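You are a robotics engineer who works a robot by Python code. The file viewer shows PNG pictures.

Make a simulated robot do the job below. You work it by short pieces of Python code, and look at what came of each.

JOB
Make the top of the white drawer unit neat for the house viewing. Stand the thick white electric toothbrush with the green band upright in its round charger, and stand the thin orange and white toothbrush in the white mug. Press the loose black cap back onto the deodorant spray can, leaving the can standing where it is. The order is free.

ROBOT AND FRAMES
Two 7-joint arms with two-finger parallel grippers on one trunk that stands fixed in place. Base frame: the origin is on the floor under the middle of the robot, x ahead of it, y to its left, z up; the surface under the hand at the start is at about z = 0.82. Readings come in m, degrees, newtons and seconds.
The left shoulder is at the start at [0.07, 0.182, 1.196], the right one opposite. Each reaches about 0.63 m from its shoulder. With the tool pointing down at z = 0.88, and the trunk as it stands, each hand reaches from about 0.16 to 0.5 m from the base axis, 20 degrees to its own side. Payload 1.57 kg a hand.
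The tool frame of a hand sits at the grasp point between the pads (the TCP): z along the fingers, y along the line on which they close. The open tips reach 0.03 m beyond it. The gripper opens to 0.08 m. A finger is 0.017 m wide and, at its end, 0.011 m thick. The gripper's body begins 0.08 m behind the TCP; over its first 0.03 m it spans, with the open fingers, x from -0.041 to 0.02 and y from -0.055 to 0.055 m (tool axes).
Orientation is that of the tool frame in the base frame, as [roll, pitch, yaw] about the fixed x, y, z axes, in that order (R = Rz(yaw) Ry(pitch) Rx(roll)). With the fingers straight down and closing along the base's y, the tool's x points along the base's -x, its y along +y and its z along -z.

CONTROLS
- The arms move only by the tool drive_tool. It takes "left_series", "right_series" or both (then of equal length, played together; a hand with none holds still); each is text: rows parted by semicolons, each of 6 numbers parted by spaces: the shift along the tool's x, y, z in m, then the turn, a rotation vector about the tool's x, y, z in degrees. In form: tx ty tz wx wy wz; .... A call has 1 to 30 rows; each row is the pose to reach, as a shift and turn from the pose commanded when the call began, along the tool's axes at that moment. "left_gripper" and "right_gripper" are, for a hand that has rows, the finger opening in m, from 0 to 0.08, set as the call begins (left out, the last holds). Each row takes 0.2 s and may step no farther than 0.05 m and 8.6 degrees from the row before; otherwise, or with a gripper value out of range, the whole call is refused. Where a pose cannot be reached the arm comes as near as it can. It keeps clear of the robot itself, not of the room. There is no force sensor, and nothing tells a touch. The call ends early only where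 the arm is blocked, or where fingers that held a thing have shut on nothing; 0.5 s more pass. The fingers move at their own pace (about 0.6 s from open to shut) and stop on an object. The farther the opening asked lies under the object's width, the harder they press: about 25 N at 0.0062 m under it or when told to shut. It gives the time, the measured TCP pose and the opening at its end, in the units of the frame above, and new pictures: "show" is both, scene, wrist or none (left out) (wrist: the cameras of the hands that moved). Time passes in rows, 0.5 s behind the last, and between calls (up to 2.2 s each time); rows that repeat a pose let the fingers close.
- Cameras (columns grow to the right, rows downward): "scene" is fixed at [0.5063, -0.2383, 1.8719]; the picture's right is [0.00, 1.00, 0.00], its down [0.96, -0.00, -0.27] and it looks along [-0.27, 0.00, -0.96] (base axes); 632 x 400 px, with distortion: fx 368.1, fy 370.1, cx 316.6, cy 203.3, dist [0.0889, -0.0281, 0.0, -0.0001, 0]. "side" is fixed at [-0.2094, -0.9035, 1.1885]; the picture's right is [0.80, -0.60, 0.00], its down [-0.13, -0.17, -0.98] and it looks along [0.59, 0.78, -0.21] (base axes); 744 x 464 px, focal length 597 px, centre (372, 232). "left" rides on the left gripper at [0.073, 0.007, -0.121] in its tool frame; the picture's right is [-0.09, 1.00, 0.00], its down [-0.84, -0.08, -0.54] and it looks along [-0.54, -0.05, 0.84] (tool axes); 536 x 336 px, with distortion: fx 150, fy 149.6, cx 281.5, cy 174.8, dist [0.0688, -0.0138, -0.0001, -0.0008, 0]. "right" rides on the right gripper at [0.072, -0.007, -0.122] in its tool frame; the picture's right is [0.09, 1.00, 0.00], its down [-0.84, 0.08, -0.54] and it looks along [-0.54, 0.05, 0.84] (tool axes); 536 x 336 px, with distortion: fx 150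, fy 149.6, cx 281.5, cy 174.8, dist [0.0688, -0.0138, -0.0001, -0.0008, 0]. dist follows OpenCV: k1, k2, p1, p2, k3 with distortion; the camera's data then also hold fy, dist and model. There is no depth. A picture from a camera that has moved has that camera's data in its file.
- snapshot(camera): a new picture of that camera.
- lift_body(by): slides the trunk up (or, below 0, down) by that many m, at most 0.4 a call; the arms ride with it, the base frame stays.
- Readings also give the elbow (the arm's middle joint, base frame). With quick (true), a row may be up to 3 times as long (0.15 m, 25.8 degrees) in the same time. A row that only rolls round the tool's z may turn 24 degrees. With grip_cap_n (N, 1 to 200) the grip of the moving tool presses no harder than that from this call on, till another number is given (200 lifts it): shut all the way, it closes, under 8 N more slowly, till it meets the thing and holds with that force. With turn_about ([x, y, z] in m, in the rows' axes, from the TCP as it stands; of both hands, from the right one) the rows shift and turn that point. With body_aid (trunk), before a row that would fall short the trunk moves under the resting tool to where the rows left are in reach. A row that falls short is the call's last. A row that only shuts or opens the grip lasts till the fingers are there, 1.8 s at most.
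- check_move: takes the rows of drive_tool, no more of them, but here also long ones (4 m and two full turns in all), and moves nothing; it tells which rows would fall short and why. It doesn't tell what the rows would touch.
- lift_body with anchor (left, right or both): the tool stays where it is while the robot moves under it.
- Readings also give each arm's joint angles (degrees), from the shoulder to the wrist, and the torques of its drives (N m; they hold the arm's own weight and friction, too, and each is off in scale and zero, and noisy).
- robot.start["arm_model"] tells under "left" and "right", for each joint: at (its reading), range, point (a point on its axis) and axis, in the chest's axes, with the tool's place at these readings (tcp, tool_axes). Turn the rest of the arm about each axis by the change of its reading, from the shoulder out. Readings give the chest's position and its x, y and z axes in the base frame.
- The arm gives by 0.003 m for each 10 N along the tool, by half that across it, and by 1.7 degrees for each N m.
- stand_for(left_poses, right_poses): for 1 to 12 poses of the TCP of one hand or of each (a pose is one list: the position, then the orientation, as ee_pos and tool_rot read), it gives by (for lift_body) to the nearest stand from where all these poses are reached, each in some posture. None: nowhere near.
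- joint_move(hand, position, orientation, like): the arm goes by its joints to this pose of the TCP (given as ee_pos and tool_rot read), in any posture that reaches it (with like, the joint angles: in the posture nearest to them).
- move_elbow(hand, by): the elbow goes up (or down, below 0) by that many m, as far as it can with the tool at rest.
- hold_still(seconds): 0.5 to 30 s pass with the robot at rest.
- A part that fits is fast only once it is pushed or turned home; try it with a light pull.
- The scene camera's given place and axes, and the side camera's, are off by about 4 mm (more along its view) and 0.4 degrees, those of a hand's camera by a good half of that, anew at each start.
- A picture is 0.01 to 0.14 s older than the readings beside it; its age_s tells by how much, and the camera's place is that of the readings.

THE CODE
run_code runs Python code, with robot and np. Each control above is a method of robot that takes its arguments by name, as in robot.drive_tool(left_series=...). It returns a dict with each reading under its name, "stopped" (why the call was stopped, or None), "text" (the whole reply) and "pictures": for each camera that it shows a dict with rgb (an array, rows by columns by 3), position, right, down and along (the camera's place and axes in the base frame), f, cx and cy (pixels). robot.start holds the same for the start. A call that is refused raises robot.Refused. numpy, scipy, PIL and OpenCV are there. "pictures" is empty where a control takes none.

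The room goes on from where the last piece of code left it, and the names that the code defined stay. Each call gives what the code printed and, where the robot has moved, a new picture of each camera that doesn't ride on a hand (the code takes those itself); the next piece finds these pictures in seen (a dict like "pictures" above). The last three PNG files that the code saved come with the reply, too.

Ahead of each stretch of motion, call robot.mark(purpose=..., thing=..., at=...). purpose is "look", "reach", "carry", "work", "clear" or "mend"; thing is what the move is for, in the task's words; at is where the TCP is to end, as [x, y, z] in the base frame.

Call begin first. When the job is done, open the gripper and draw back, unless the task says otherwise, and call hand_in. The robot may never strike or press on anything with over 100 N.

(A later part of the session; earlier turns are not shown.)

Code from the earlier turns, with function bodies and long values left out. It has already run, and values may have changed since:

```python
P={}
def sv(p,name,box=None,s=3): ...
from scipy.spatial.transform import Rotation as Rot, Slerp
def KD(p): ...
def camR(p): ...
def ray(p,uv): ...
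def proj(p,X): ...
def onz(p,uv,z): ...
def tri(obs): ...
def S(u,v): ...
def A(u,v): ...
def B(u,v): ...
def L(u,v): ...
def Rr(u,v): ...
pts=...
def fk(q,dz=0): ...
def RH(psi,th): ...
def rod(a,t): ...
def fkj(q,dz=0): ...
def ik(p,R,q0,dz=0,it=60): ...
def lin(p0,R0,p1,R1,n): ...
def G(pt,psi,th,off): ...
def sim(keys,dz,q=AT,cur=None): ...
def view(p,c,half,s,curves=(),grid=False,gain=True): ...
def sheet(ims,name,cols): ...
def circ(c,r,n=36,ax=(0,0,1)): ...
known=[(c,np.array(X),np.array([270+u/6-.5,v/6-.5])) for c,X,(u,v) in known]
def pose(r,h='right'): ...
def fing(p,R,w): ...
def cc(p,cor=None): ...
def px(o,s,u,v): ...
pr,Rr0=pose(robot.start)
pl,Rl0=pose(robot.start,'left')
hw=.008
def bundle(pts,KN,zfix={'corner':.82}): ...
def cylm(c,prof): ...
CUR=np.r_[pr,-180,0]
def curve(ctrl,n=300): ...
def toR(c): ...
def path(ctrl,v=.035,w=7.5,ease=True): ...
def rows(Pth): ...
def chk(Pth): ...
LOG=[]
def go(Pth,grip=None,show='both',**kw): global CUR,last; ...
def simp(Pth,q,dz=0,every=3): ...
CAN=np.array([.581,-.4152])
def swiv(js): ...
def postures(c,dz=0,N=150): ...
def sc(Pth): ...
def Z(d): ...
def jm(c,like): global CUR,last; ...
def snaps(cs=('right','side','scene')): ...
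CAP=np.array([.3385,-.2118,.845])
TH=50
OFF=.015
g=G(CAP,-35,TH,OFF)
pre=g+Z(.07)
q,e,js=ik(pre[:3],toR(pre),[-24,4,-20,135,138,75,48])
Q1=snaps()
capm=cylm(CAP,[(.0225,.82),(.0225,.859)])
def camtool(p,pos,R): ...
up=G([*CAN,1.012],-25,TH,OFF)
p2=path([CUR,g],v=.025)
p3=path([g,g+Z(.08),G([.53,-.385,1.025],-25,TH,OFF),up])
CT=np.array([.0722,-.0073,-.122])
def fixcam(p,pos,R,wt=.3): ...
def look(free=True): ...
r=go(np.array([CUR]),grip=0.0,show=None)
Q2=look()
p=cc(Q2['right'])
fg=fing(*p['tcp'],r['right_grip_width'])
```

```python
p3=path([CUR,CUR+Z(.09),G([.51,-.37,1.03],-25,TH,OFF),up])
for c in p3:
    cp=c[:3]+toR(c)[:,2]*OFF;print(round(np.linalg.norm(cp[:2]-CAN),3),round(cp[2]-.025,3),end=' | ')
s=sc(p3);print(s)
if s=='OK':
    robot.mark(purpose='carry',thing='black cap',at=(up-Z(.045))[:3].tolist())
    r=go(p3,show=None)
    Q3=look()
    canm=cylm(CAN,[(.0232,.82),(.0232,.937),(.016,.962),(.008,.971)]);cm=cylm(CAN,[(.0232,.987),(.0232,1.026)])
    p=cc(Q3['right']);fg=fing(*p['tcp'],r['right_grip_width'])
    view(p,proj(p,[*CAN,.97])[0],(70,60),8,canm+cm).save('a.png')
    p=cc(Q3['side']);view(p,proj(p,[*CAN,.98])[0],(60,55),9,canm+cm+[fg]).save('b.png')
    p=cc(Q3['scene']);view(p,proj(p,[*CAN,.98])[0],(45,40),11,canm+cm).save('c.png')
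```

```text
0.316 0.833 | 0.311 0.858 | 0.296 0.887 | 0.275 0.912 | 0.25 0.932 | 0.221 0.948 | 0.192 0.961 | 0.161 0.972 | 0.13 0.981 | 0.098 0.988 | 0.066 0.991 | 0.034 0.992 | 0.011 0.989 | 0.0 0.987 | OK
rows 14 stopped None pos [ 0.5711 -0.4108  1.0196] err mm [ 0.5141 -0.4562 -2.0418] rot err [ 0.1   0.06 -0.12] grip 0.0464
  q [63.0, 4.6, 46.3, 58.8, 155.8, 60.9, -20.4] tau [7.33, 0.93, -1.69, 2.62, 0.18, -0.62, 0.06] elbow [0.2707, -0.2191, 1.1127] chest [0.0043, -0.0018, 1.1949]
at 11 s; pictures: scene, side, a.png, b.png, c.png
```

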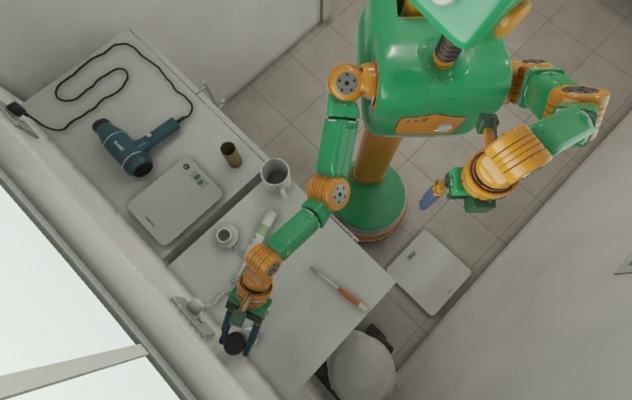

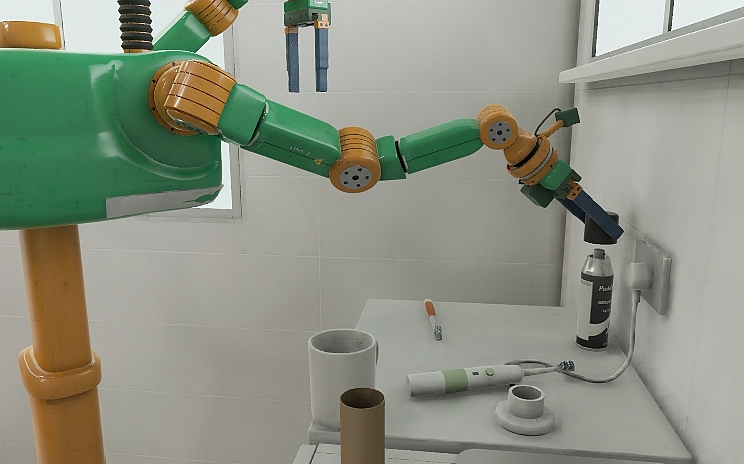

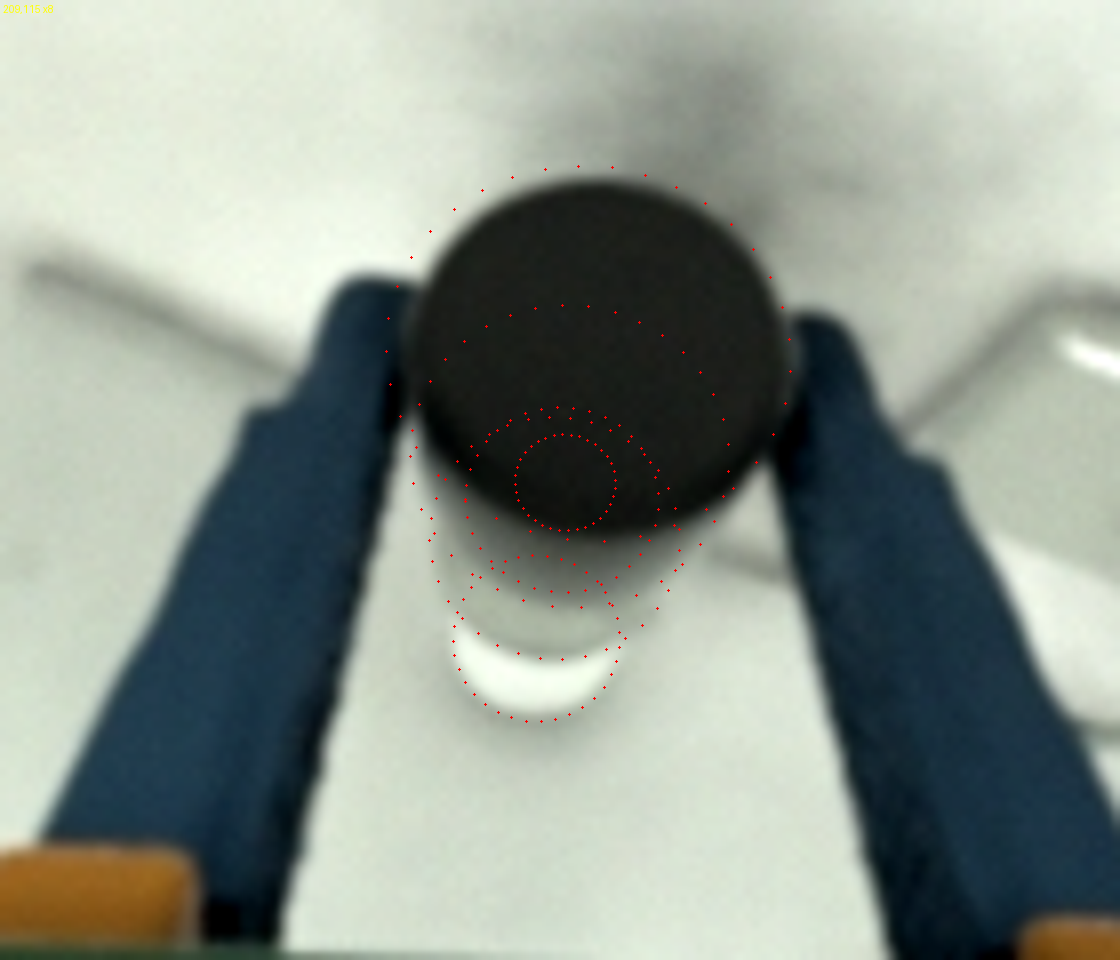

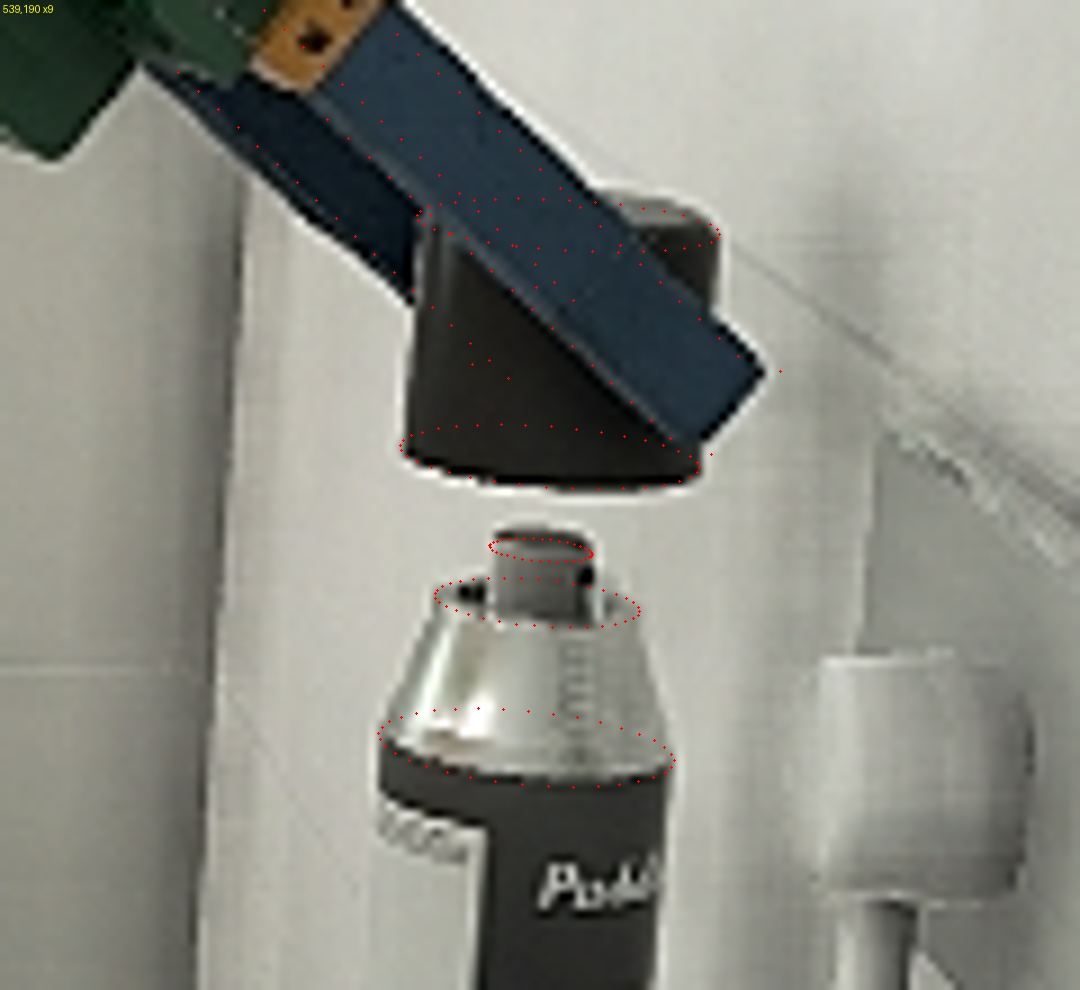

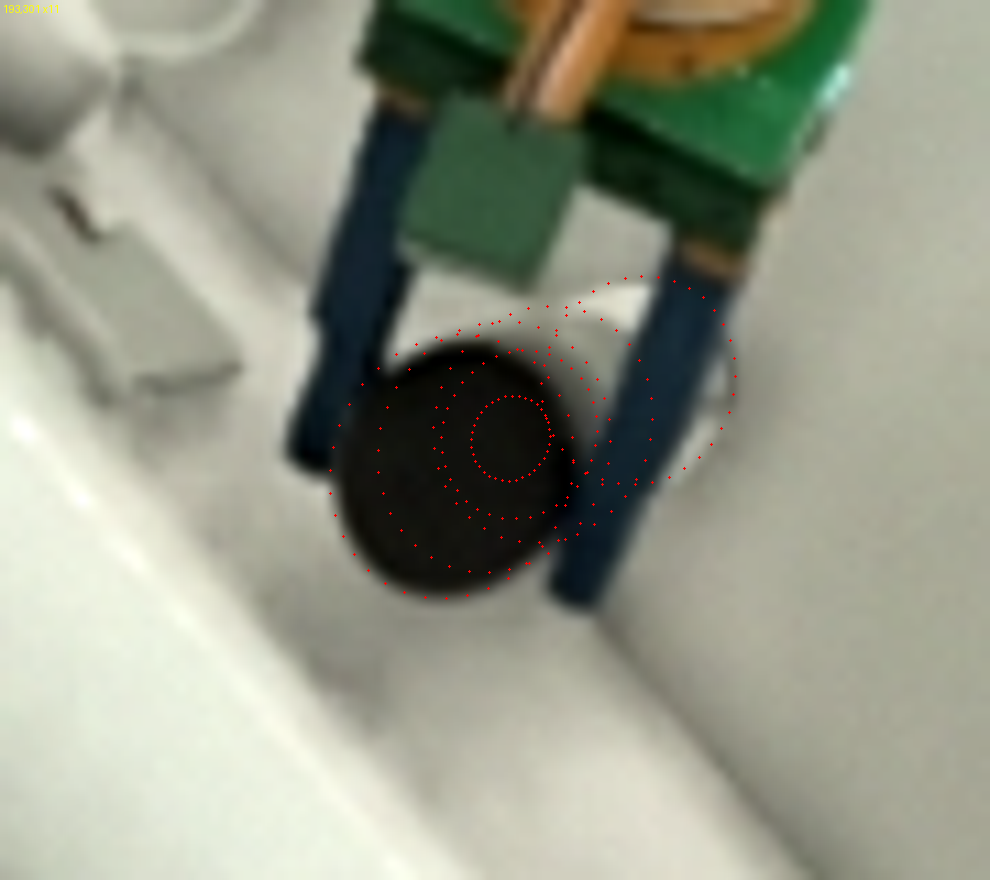

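```python
def H1(u,v): return (Q1['right'],px((0,0),3,u,v))
pts['corner'].append(H1(381,573));pts['chg'].append(H1(1286,317));pts['or_a'].append(H1(678,398));pts['or_b'].append(H1(545,382));pts['eb_head'].append(H1(1093,207))
pts['captop'].append((Q1['right'],px((208,131),9,645,430)));pts['eb_top'].append(H1(1107,297));pts['eb_base'].append(H1(1176,540))
TL=.0285
KN=[(P[c],X+[0,0,.03-TL],uv,1.) for c,X,uv in known]
KN+=[(P['scene'],pr+Rr0@[-hw,-.04,TL],px((195,125),12,317,523),.8),(P['scene'],pr+Rr0@[-hw,.04,TL],px((195,125),12,835,528),.8),(P['scene'],pl+Rl0@[-hw,-.04,TL],px((395,165),12,355,1262-720),.8)]
tp,R=P['right']['tcp']
KN+=[(P['right'],tp+R@t,px((202,140),8,*uv),.4) for t,uv in [([hw,-.04,TL],(341,66)),([-hw,-.04,TL],(351,178)),([hw,.04,TL],(954,120)),([-hw,.04,TL],(926,220))]]
KN+=[(P['left'],pl+Rl0@t,px((202,140),8,uv[0],uv[1]-800),.7) for t,uv in [([hw,-.04,TL],(337,924)),([-hw,-.04,TL],(361,1024)),([hw,.04,TL],(930,871)),([-hw,.04,TL],(920,978))]]
for Q,w,o,s,uv in [(Q1,.08,(280,220),7,(789,592)),(Q2,.0464,(300,260),9,(821,762)),(Q3,.0464,(539,190),9,(700,447))]:
    tp,R=Q['right']['tcp'];KN.append((P['side'],tp+R@[-hw,w/2+.009,TL],px(o,s,*uv),.7))
XX=bundle(pts,KN)
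tp,R=Q3['right']['tcp'];cp=tp+R[:,2]*OFF;print('cap',cp)
canm=cylm(CAN,[(.0232,.82),(.0232,.937)]);cm=cylm(cp,[(.0232,cp[2]-.025),(.0232,cp[2]+.014)])
p=cc(Q3['right'])
sheet([view(p,proj(p,[*CAN,.97])[0],(35,45),10,canm+cm),view(p,proj(p,[*CAN,.97])[0],(35,45),10)],'a.png',2)
sheet([view(cc(Q['right']),proj(cc(Q['right']),[*CAN,.84])[0],(25,25),14,canm+cylm(CAN,[(.0232,.823)])) for Q in (Q1,Q2,P)],'b.png',2)
```

```text
scene [-0.0003  0.0011  0.0065 -0.0082 -0.0027 -0.0031]
side [-0.0015 -0.0041 -0.0021 -0.0032 -0.0011  0.0044]
left [ 0.0022  0.0001 -0.0022  0.004  -0.0028 -0.0018]
right [-0.0005 -0.0025  0.0016 -0.0024  0.0013  0.0037]
corner [ 0.4436 -0.0226  0.8185] [[-0.3, -0.7], [0.8, 0.0], [0.5, -0.3], [0.1, 0.6], [-0.1, 0.2]]
captop [ 0.3381 -0.2117  0.8621] [[-0.1, -0.2], [-0.2, 0.4], [-0.4, 0.4], [0.9, 1.1], [0.1, 0.0]]
chg [ 0.3203 -0.4972  0.856 ] [[0.8, 0.6], [-0.2, 0.5], [0.5, 0.1], [0.1, -0.1], [0.8, -0.6]]
nozzle [ 0.5809 -0.4155  0.9718] [[-0.4, -0.1], [-0.6, 0.6], [-0.2, 0.8], [0.1, 1.1]]
mugtop [ 0.1565 -0.3555  0.9159] [[0.2, 0.3], [-0.2, 0.2], [-0.4, 0.0], [0.1, 0.4]]
eb_base [ 0.2509 -0.3678  0.8358] [[0.0, 0.3], [0.8, -0.0], [-0.0, -0.1], [1.2, -0.5], [0.1, 0.4]]
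eb_top [ 0.3885 -0.4366  0.8385] [[-0.6, 1.0], [-0.4, -0.3], [-0.3, -0.2], [-0.8, -0.1], [-0.3, 0.3]]
eb_head [ 0.445  -0.4672  0.8444] [[0.4, -1.0], [0.0, 0.1], [0.0, 0.1], [-1.0, 0.2], [-0.4, -0.3]]
button [ 0.3385 -0.4233  0.8497] [[-0.2, 0.2], [-0.1, -0.0]]
or_a [ 0.4608 -0.1827  0.828 ] [[0.0, -0.5], [0.2, 0.3], [-0.3, -0.6], [-0.6, -0.3]]
or_b [ 0.501  -0.1278  0.8289] [[0.1, -0.2], [-0.5, 0.3], [0.2, 0.4], [0.1, -0.5]]
or_end [ 0.5164 -0.1085  0.8262] [[-0.4, 0.4], [-0.4, -0.0]]
or_head [ 0.4068 -0.2571  0.8235] [[0.2, 0.2], [0.5, -0.4], [0.5, -1.3], [-0.4, -0.9]]
[[-0.3, -0.9], [1.0, -0.8], [-0.5, -0.9], [0.7, -0.2], [-0.8, 0.1], [0.2, -0.1], [-0.5, -0.3], [0.7, 0.1], [0.8, 0.3], [0.2, -0.2], [-0.6, -0.3], [-0.4, 0.1], [0.4, -0.2], [0.6, -0.2], [-0.6, 0.3], [0.1, 0.1], [0.3, -0.1], [0.7, -0.5], [-0.3, -0.2]]
cap [ 0.5814 -0.4154  1.0111]
at 11 s; pictures: a.png, b.png
```

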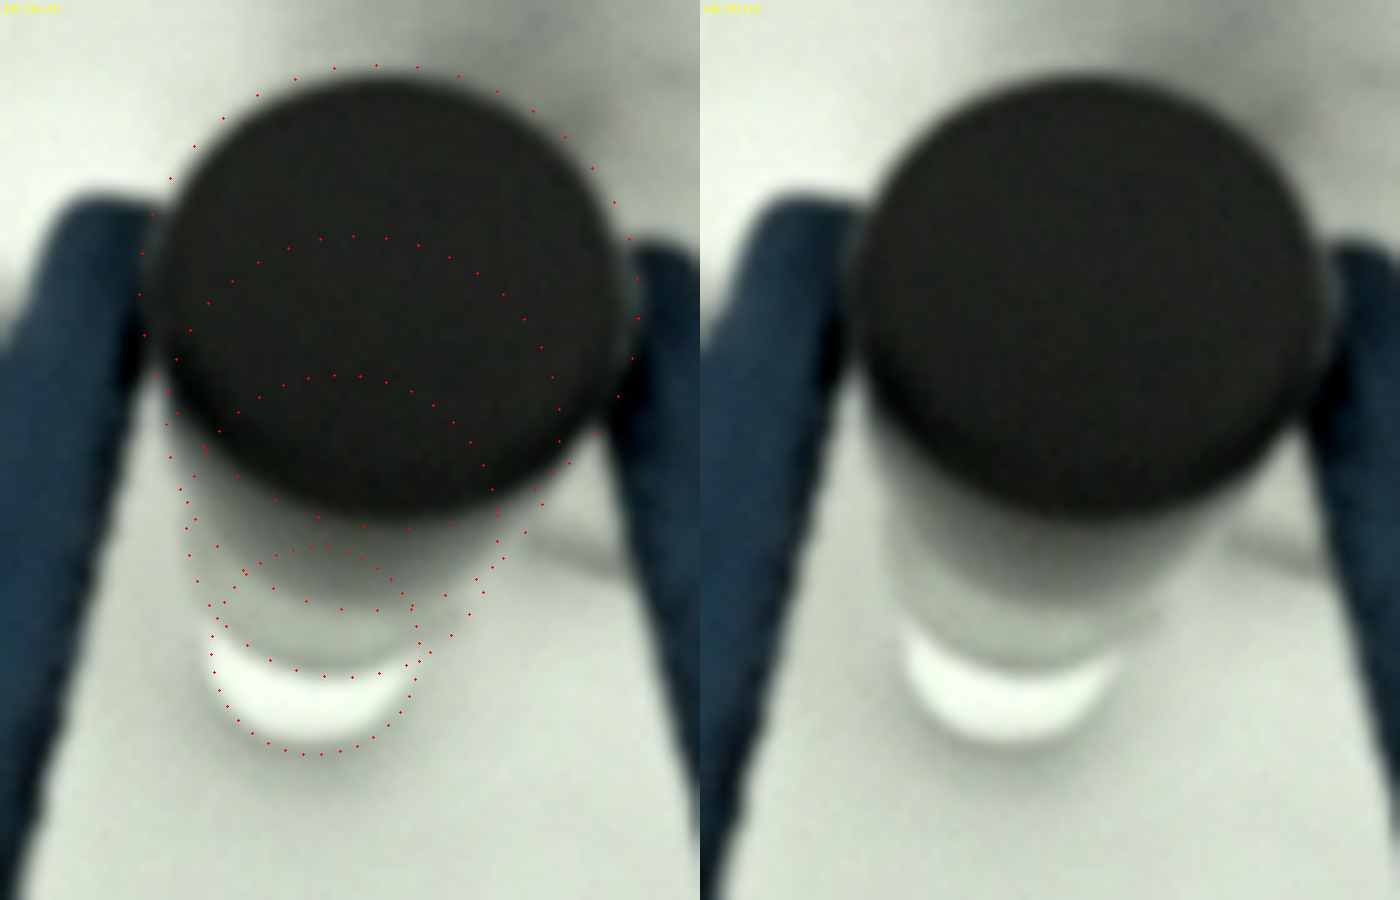

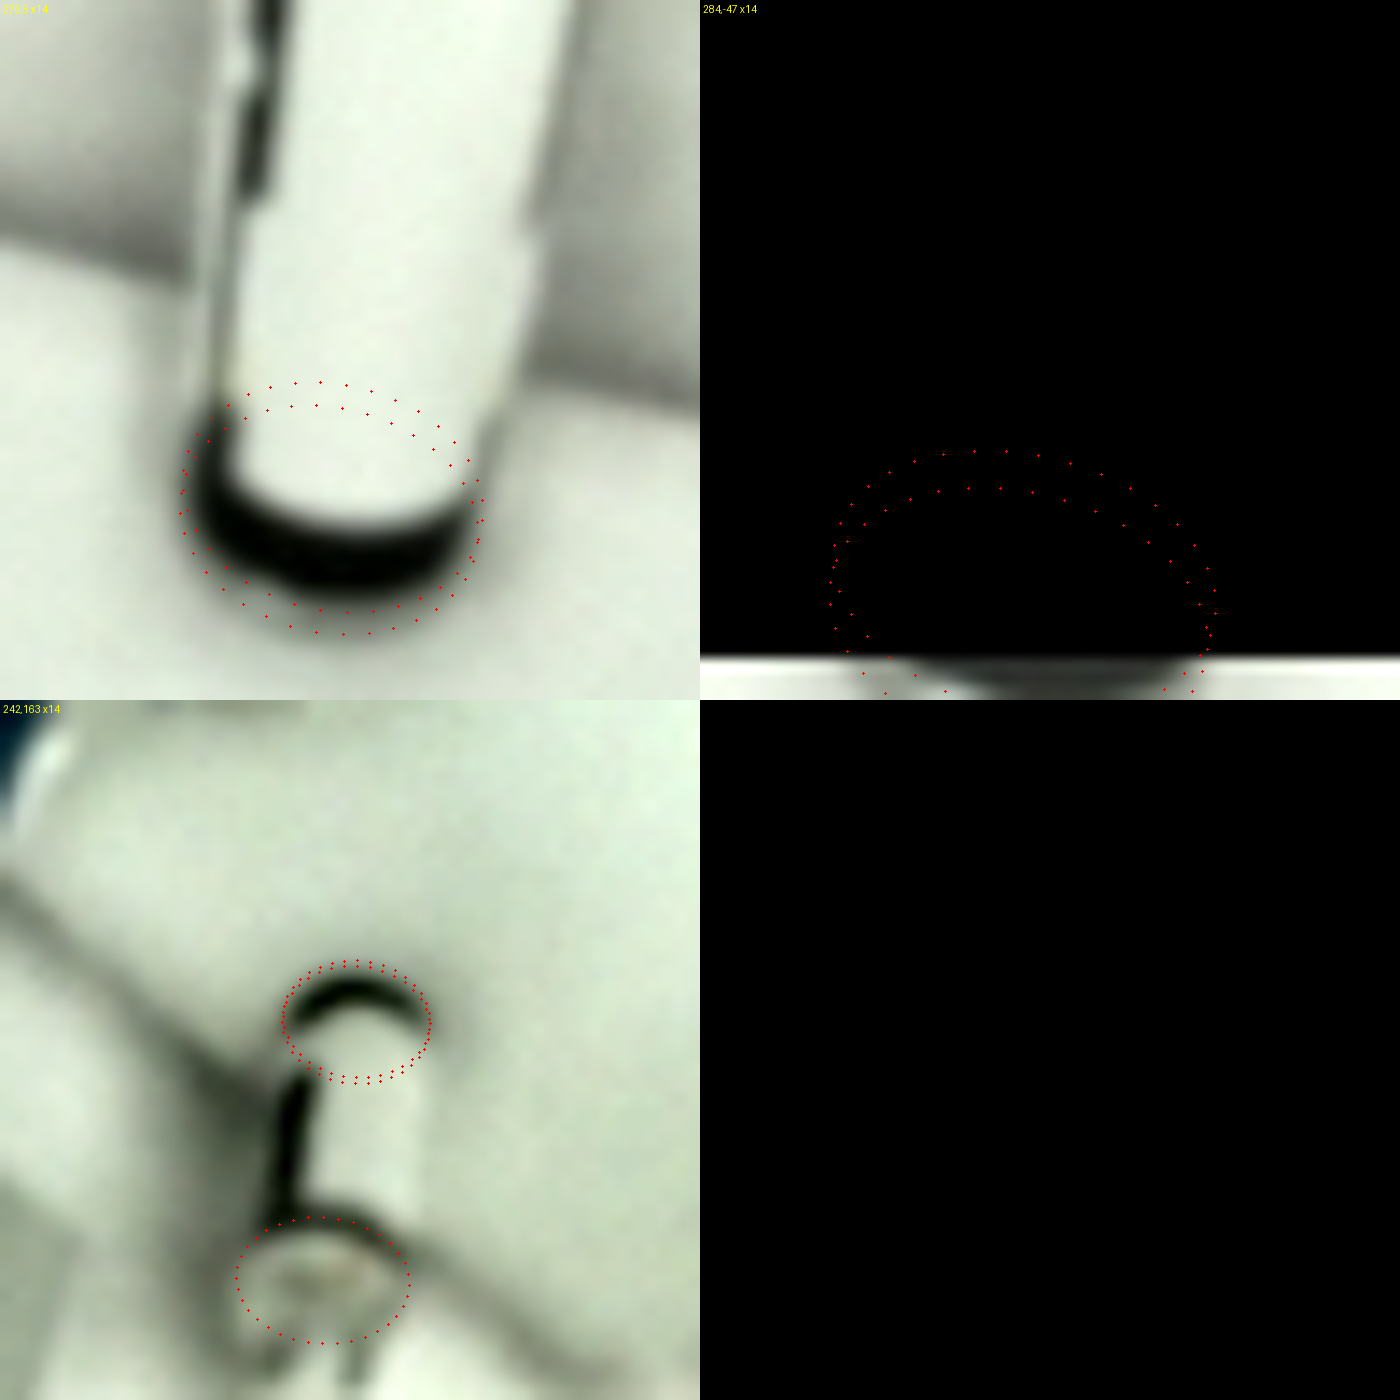

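```python
t=CUR+[.0004,.0007,-.041,0,0]
r=go(path([CUR,CUR+[.0004,.0007,-.015,0,0],t],v=.012),show=None)
Q4=look()
def canview(Qs,name='b.png',s=7):
    m=cylm(CAN,[(.0232,.82),(.0232,.937),(.0232,.977)])
    sheet([view(cc(Q['side']),(597,290),(35,70),s,m) for Q in Qs],name,len(Qs))
canview([Q3,Q4])
p=cc(Q4['right']);view(p,proj(p,[*CAN,.95])[0],(45,50),9,canm).save('a.png')
```

```text
rows 6 stopped None pos [ 0.5708 -0.4101  0.9816] err mm [-0.1859 -0.4562  0.9582] rot err [ 0.08  0.18 -0.2 ] grip 0.0464
  q [63.6, 1.3, 59.8, 54.8, 150.3, 50.9, -27.7] tau [7.79, 0.95, -2.11, 2.29, 0.23, -0.58, 0.06] elbow [0.2701, -0.2063, 1.1088] chest [0.0043, -0.0017, 1.1948]
at 14 s; pictures: scene, side, b.png, a.png
```

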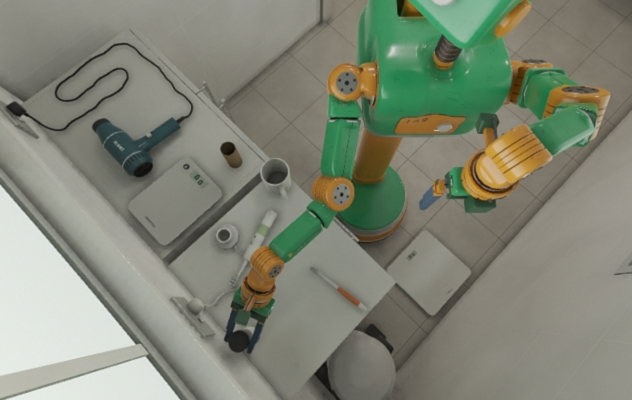

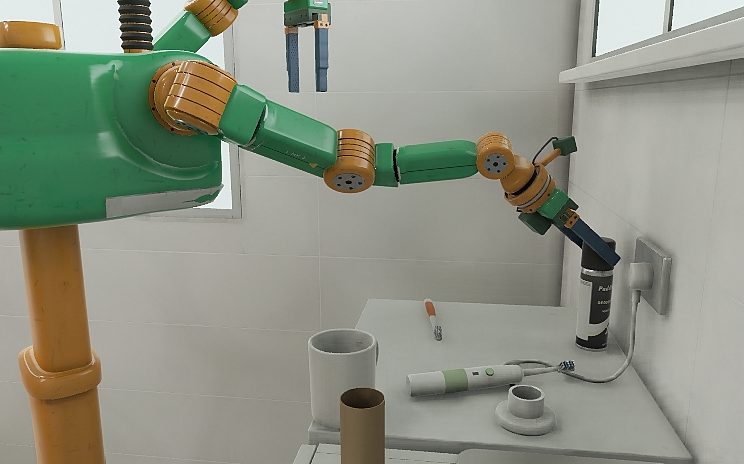

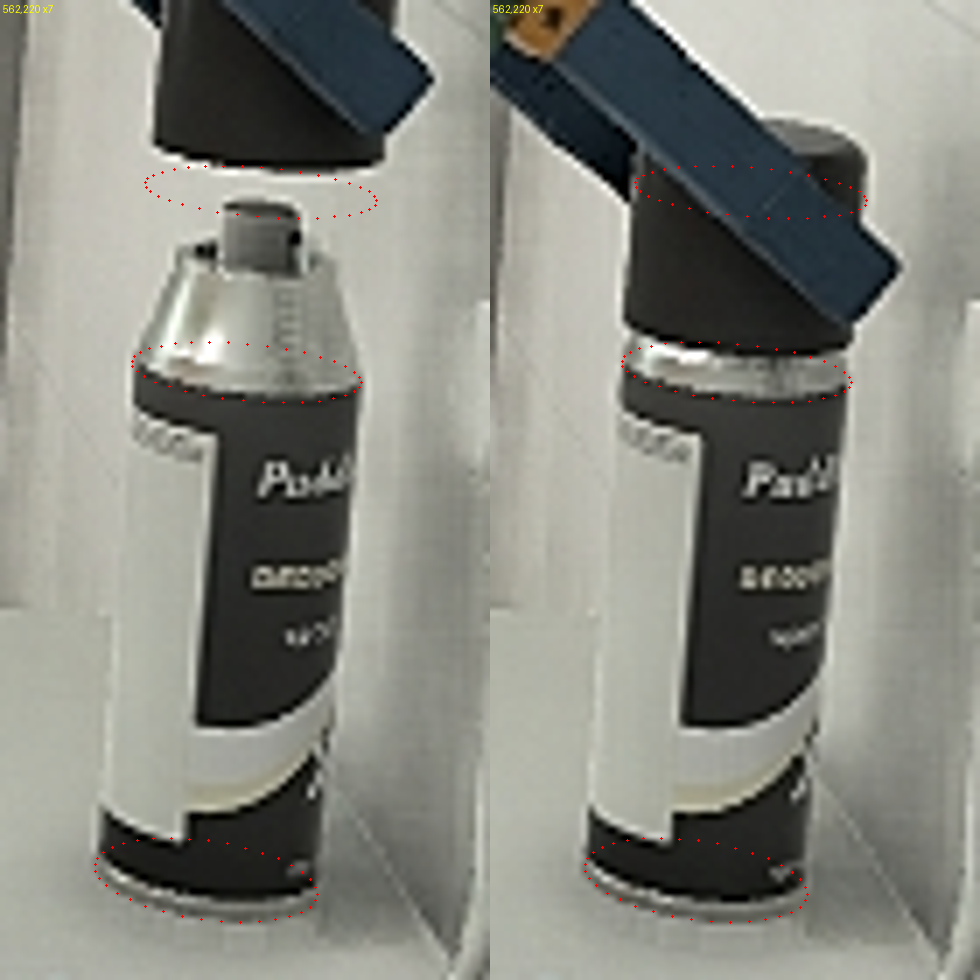

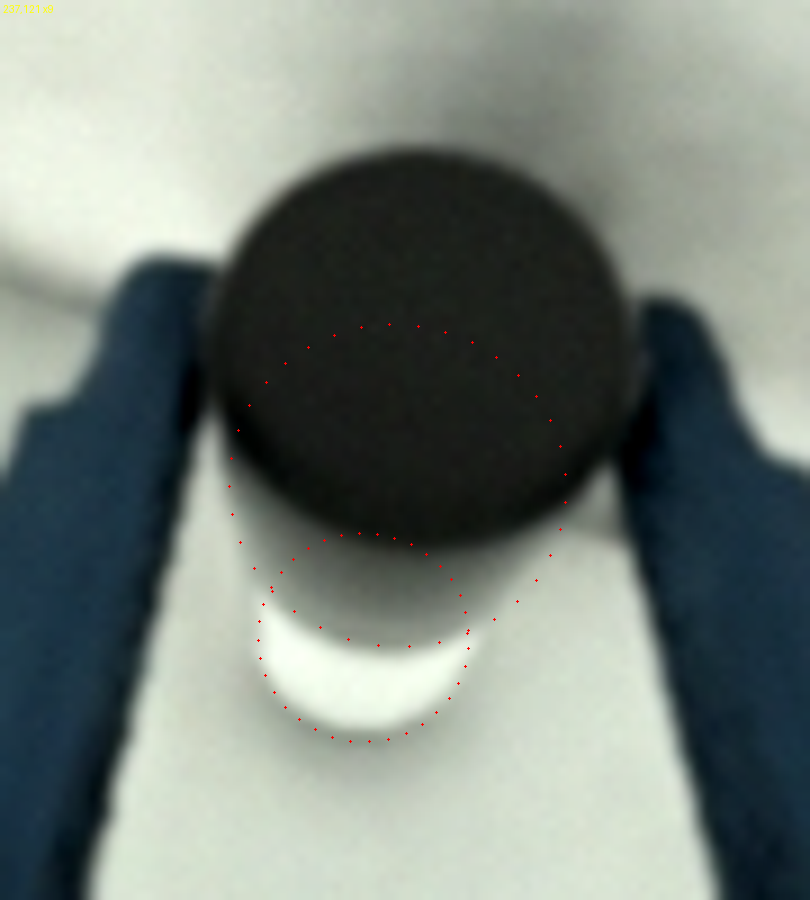

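```python
seat0=CUR.copy();F=np.array([np.cos(np.radians(-25)),np.sin(np.radians(-25)),0,0,0])
t=CUR+Z(-.012)+F*.0012
robot.mark(purpose='work',thing='black cap',at=t[:3].tolist())
r=go(path([CUR,t],v=.003,ease=False),show=None)
Q5=look();canview([Q4,Q5])
```

```text
rows 5 stopped None pos [ 0.5693 -0.4096  0.9776] err mm [-2.7735  0.551   8.9582] rot err [-0.23 -0.34 -0.28] grip 0.0464
  q [63.2, 2.5, 60.0, 51.5, 150.5, 47.9, -26.9] tau [-0.08, -0.23, 0.69, -1.91, -0.58, 1.63, 0.07] elbow [0.2707, -0.2114, 1.1108] chest [0.0008, 0.0009, 1.1954]
at 15 s; pictures: scene, side, b.png
```

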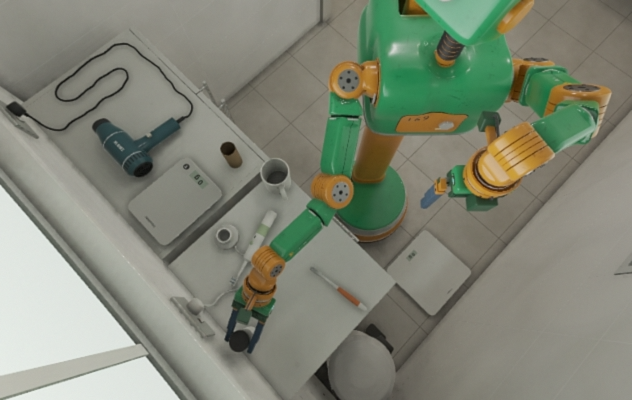

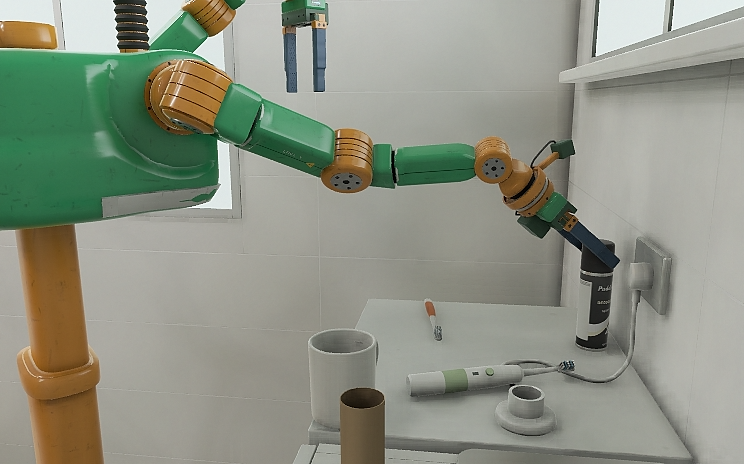

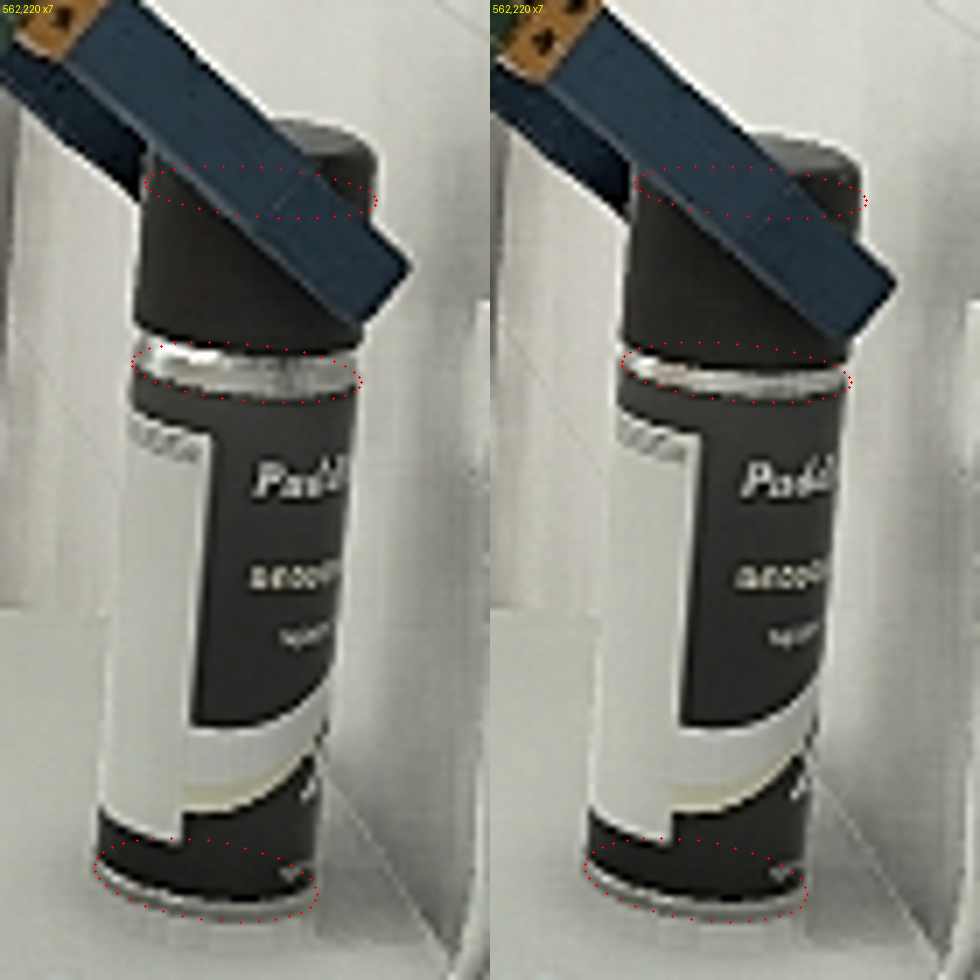

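```python
def force(r,r0):
    J=fkj(np.array(r['right_joint angles']))[3];dt=np.array(r['right_joint torques'])-r0['right_joint torques']
    return np.linalg.lstsq(J[:3].T,dt,rcond=None)[0].round(1)
r0=LOG[-2][1];print(force(last,r0))
t=CUR+Z(-.006)+F*.003
r=go(path([CUR,t],v=.0023,ease=False),show=None);print(force(r,r0))
Q6=look();canview([Q5,Q6])
```

```text
[  4.7  -2.6 -18.1]
rows 3 stopped None pos [ 0.5697 -0.4098  0.9771] err mm [-5.0924  1.6188 14.4582] rot err [-0.47 -1.   -0.3 ] grip 0.0464
  q [63.4, 3.7, 60.1, 48.5, 150.5, 45.8, -26.2] tau [-4.32, -0.87, 2.12, -3.89, -1.02, 2.83, -0.02] elbow [0.2675, -0.2159, 1.1091] chest [-0.0045, 0.0023, 1.1955]
[  5.5  -3.3 -26.9]
at 16 s; pictures: scene, side, b.png
```

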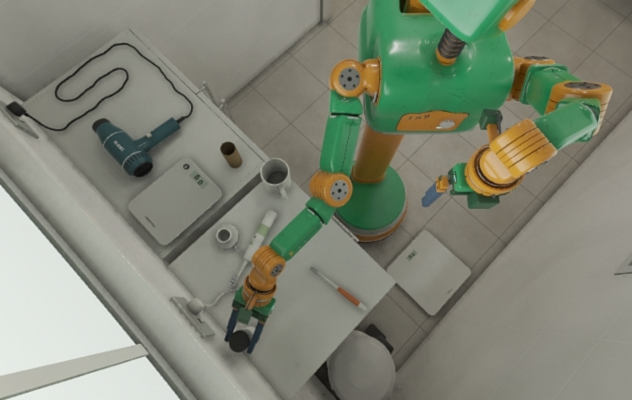

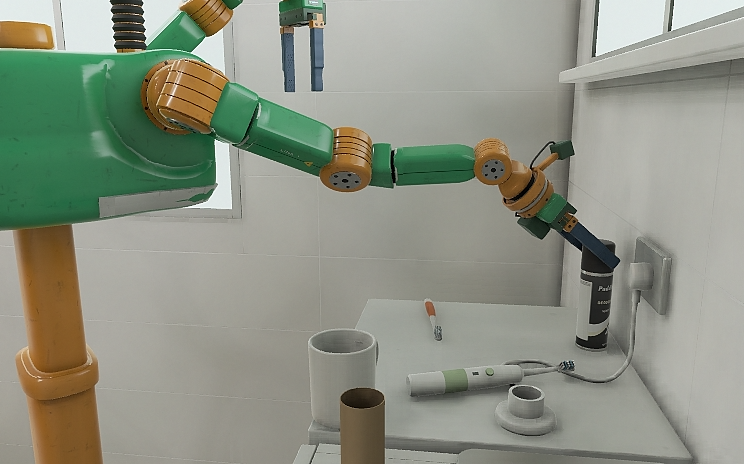

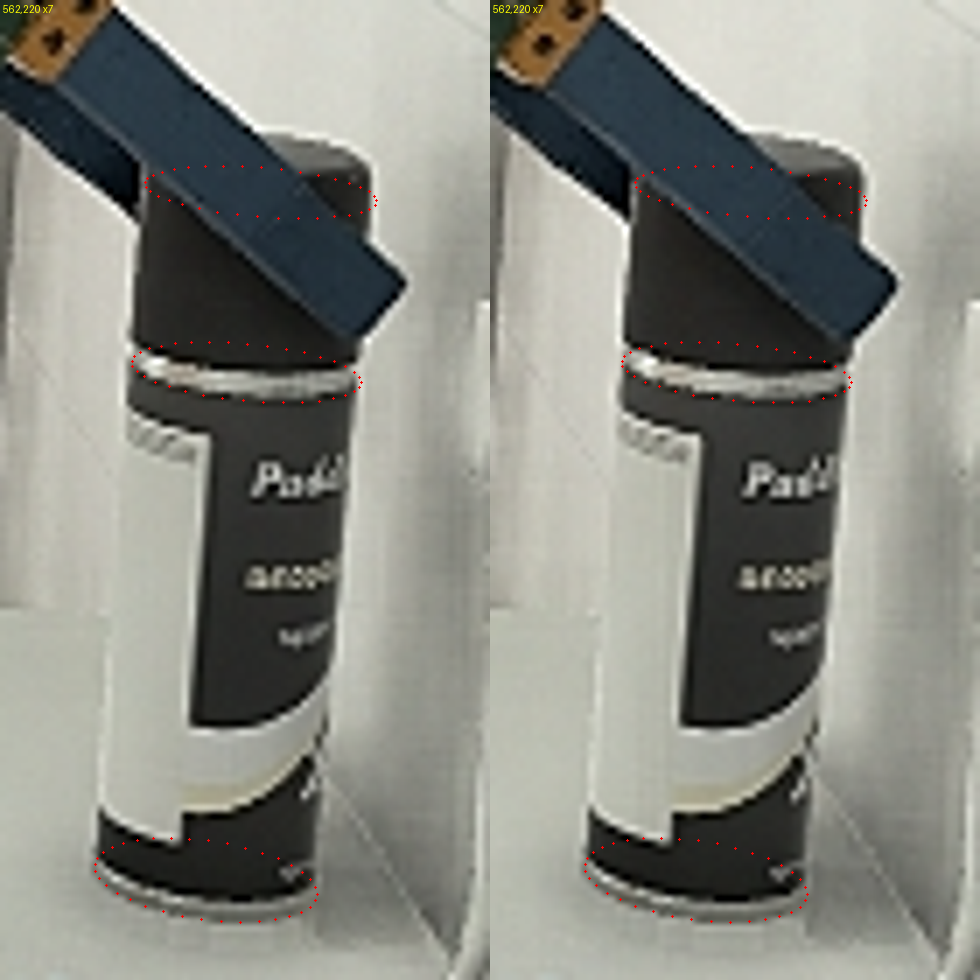

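```python
home=seat0+Z(-.0032)-F*.0003
t=home+Z(.0048)
robot.mark(purpose='work',thing='black cap',at=t[:3].tolist())
r=go(np.vstack([path([CUR,home],v=.0055,ease=False),path([home,t],v=.003,ease=False)]),show=None);print(force(r,r0))
Q7=look();canview([Q6,Q7])
```

```text
rows 5 stopped None pos [ 0.5703 -0.4115  0.982 ] err mm [-0.414  -1.983  -0.2418] rot err [ 0.08  0.18 -0.1 ] grip 0.0464
  q [63.8, 1.3, 59.8, 55.0, 150.2, 51.2, -27.7] tau [7.71, 0.83, -2.06, 2.7, 0.46, -0.75, -0.03] elbow [0.2689, -0.2057, 1.109] chest [0.0037, -0.0022, 1.1956]
[-0.6  0.2  0.4]
at 17 s; pictures: scene, side, b.png
```

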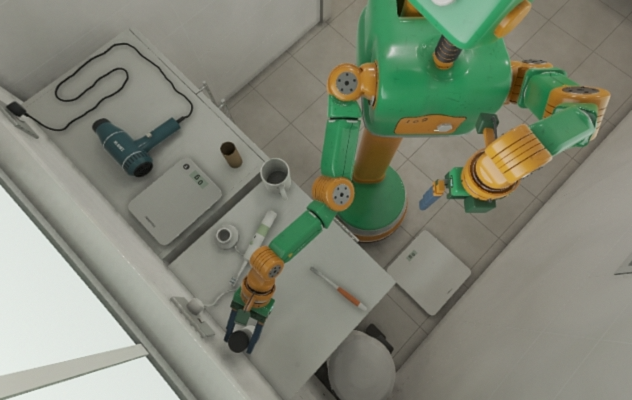

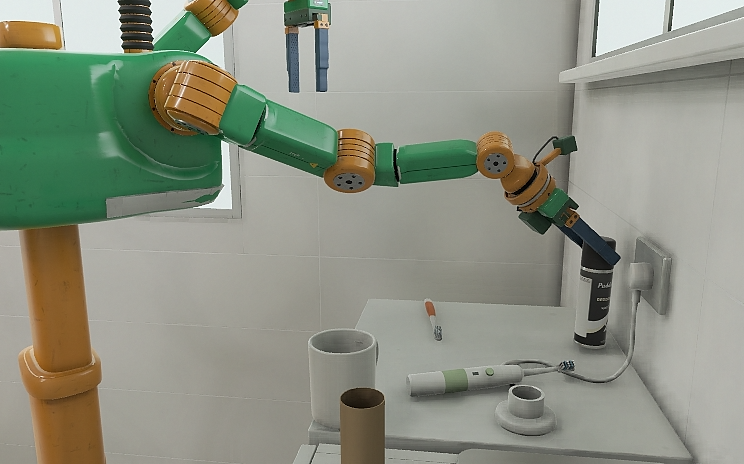

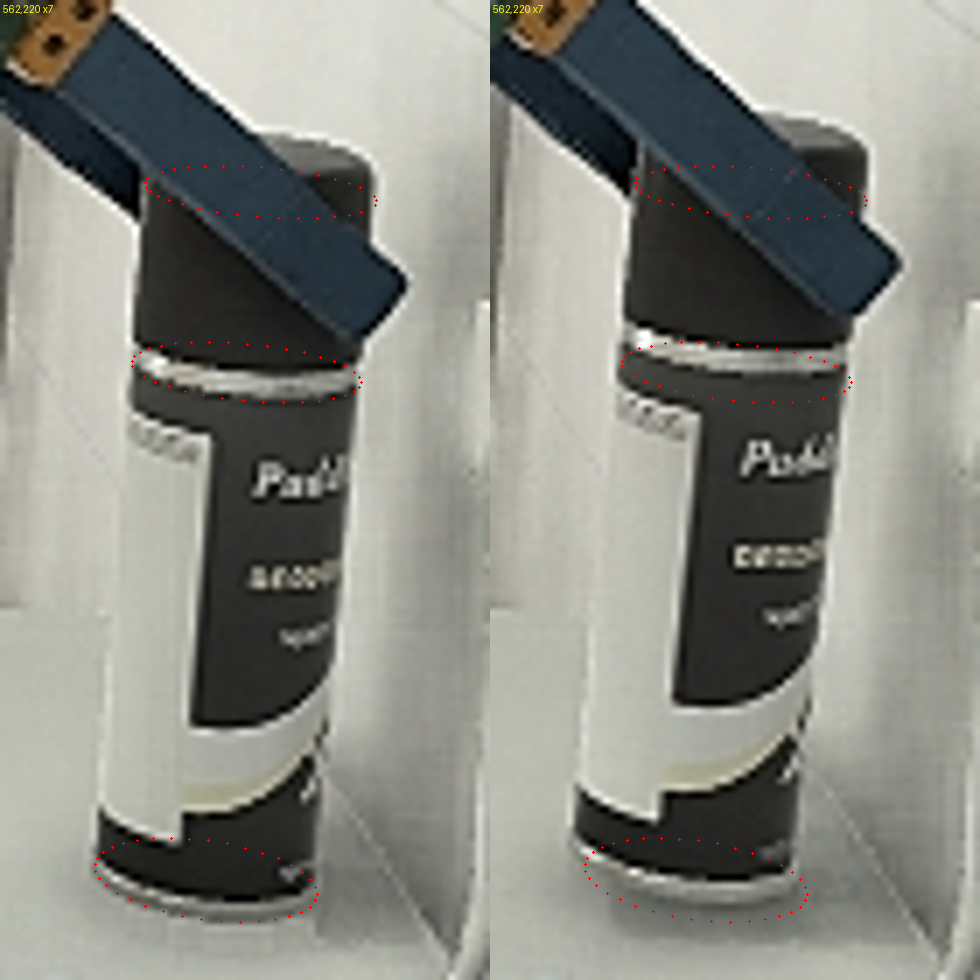

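```python
gp=home[:3]+toR(home)[:,2]*OFF
t=G(gp+[0,0,-.0004],-25,51,OFF)
robot.mark(purpose='work',thing='deodorant spray can',at=t[:3].tolist())
r=go(path([CUR,t],v=.003,ease=False),show=None);print(force(r,r0))
robot.mark(purpose='clear',thing='black cap',at=(t[:3]-toR(t)[:,2]*.07).tolist())
r=go(np.array([CUR]),grip=.066,show=None)
Q8=look();canview([Q7,Q8])
EB0=XX['eb_base'].copy();EB1=XX['eb_top'].copy();ea=(EB1-EB0)/np.linalg.norm(EB1-EB0);print(ea,np.degrees(np.arctan2(ea[1],ea[0])))
def ebm(b,a): return [circ(b+a*s,rr,24,a) for s,rr in [(0,.014),(.043,.0145),(.072,.0145),(.15,.012)]]+[np.array([b+a*s for s in np.arange(0,.23,.005)])]
m=ebm(EB0,ea);mid=EB0+ea*.115
sheet([view(cc(Q8['side']),proj(cc(Q8['side']),mid)[0],(100,30),7,m),view(cc(Q8['side']),proj(cc(Q8['side']),mid)[0],(100,30),7)],'a.png',1)
sheet([view(cc(p),proj(cc(p),mid)[0],h,s,m) for p,h,s in [(Q1['right'],(40,80),6),(Q2['right'],(48,96),5),(Q1['scene'],(30,60),8)]],'c.png',3)
```

```text
rows 2 stopped None pos [ 0.5705 -0.4091  0.9763] err mm [-0.0631  0.3467 -0.5398] rot err [ 0.14  0.15 -0.12] grip 0.0464
  q [62.3, 0.6, 60.1, 55.8, 151.8, 49.4, -28.7] tau [7.7, 1.25, -2.14, 2.04, 0.3, -0.61, 0.07] elbow [0.2673, -0.2044, 1.1042] chest [0.0033, -0.0023, 1.1957]
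[ 2.6 -1.6 -1.4]
rows 1 stopped None pos [ 0.5703 -0.4092  0.9764] err mm [-0.2631  0.2467 -0.4398] rot err [ 0.18  0.24 -0.12] grip 0.0664
  q [62.4, 0.7, 60.1, 55.8, 151.8, 49.5, -28.7] tau [7.67, 1.67, -2.02, 2.13, 0.28, -0.56, 0.01] elbow [0.2673, -0.2044, 1.1042] chest [0.0033, -0.0021, 1.1957]
[ 0.8944 -0.447   0.018 ] -26.55619990723949
at 19 s; pictures: scene, side, b.png, a.png, c.png
```

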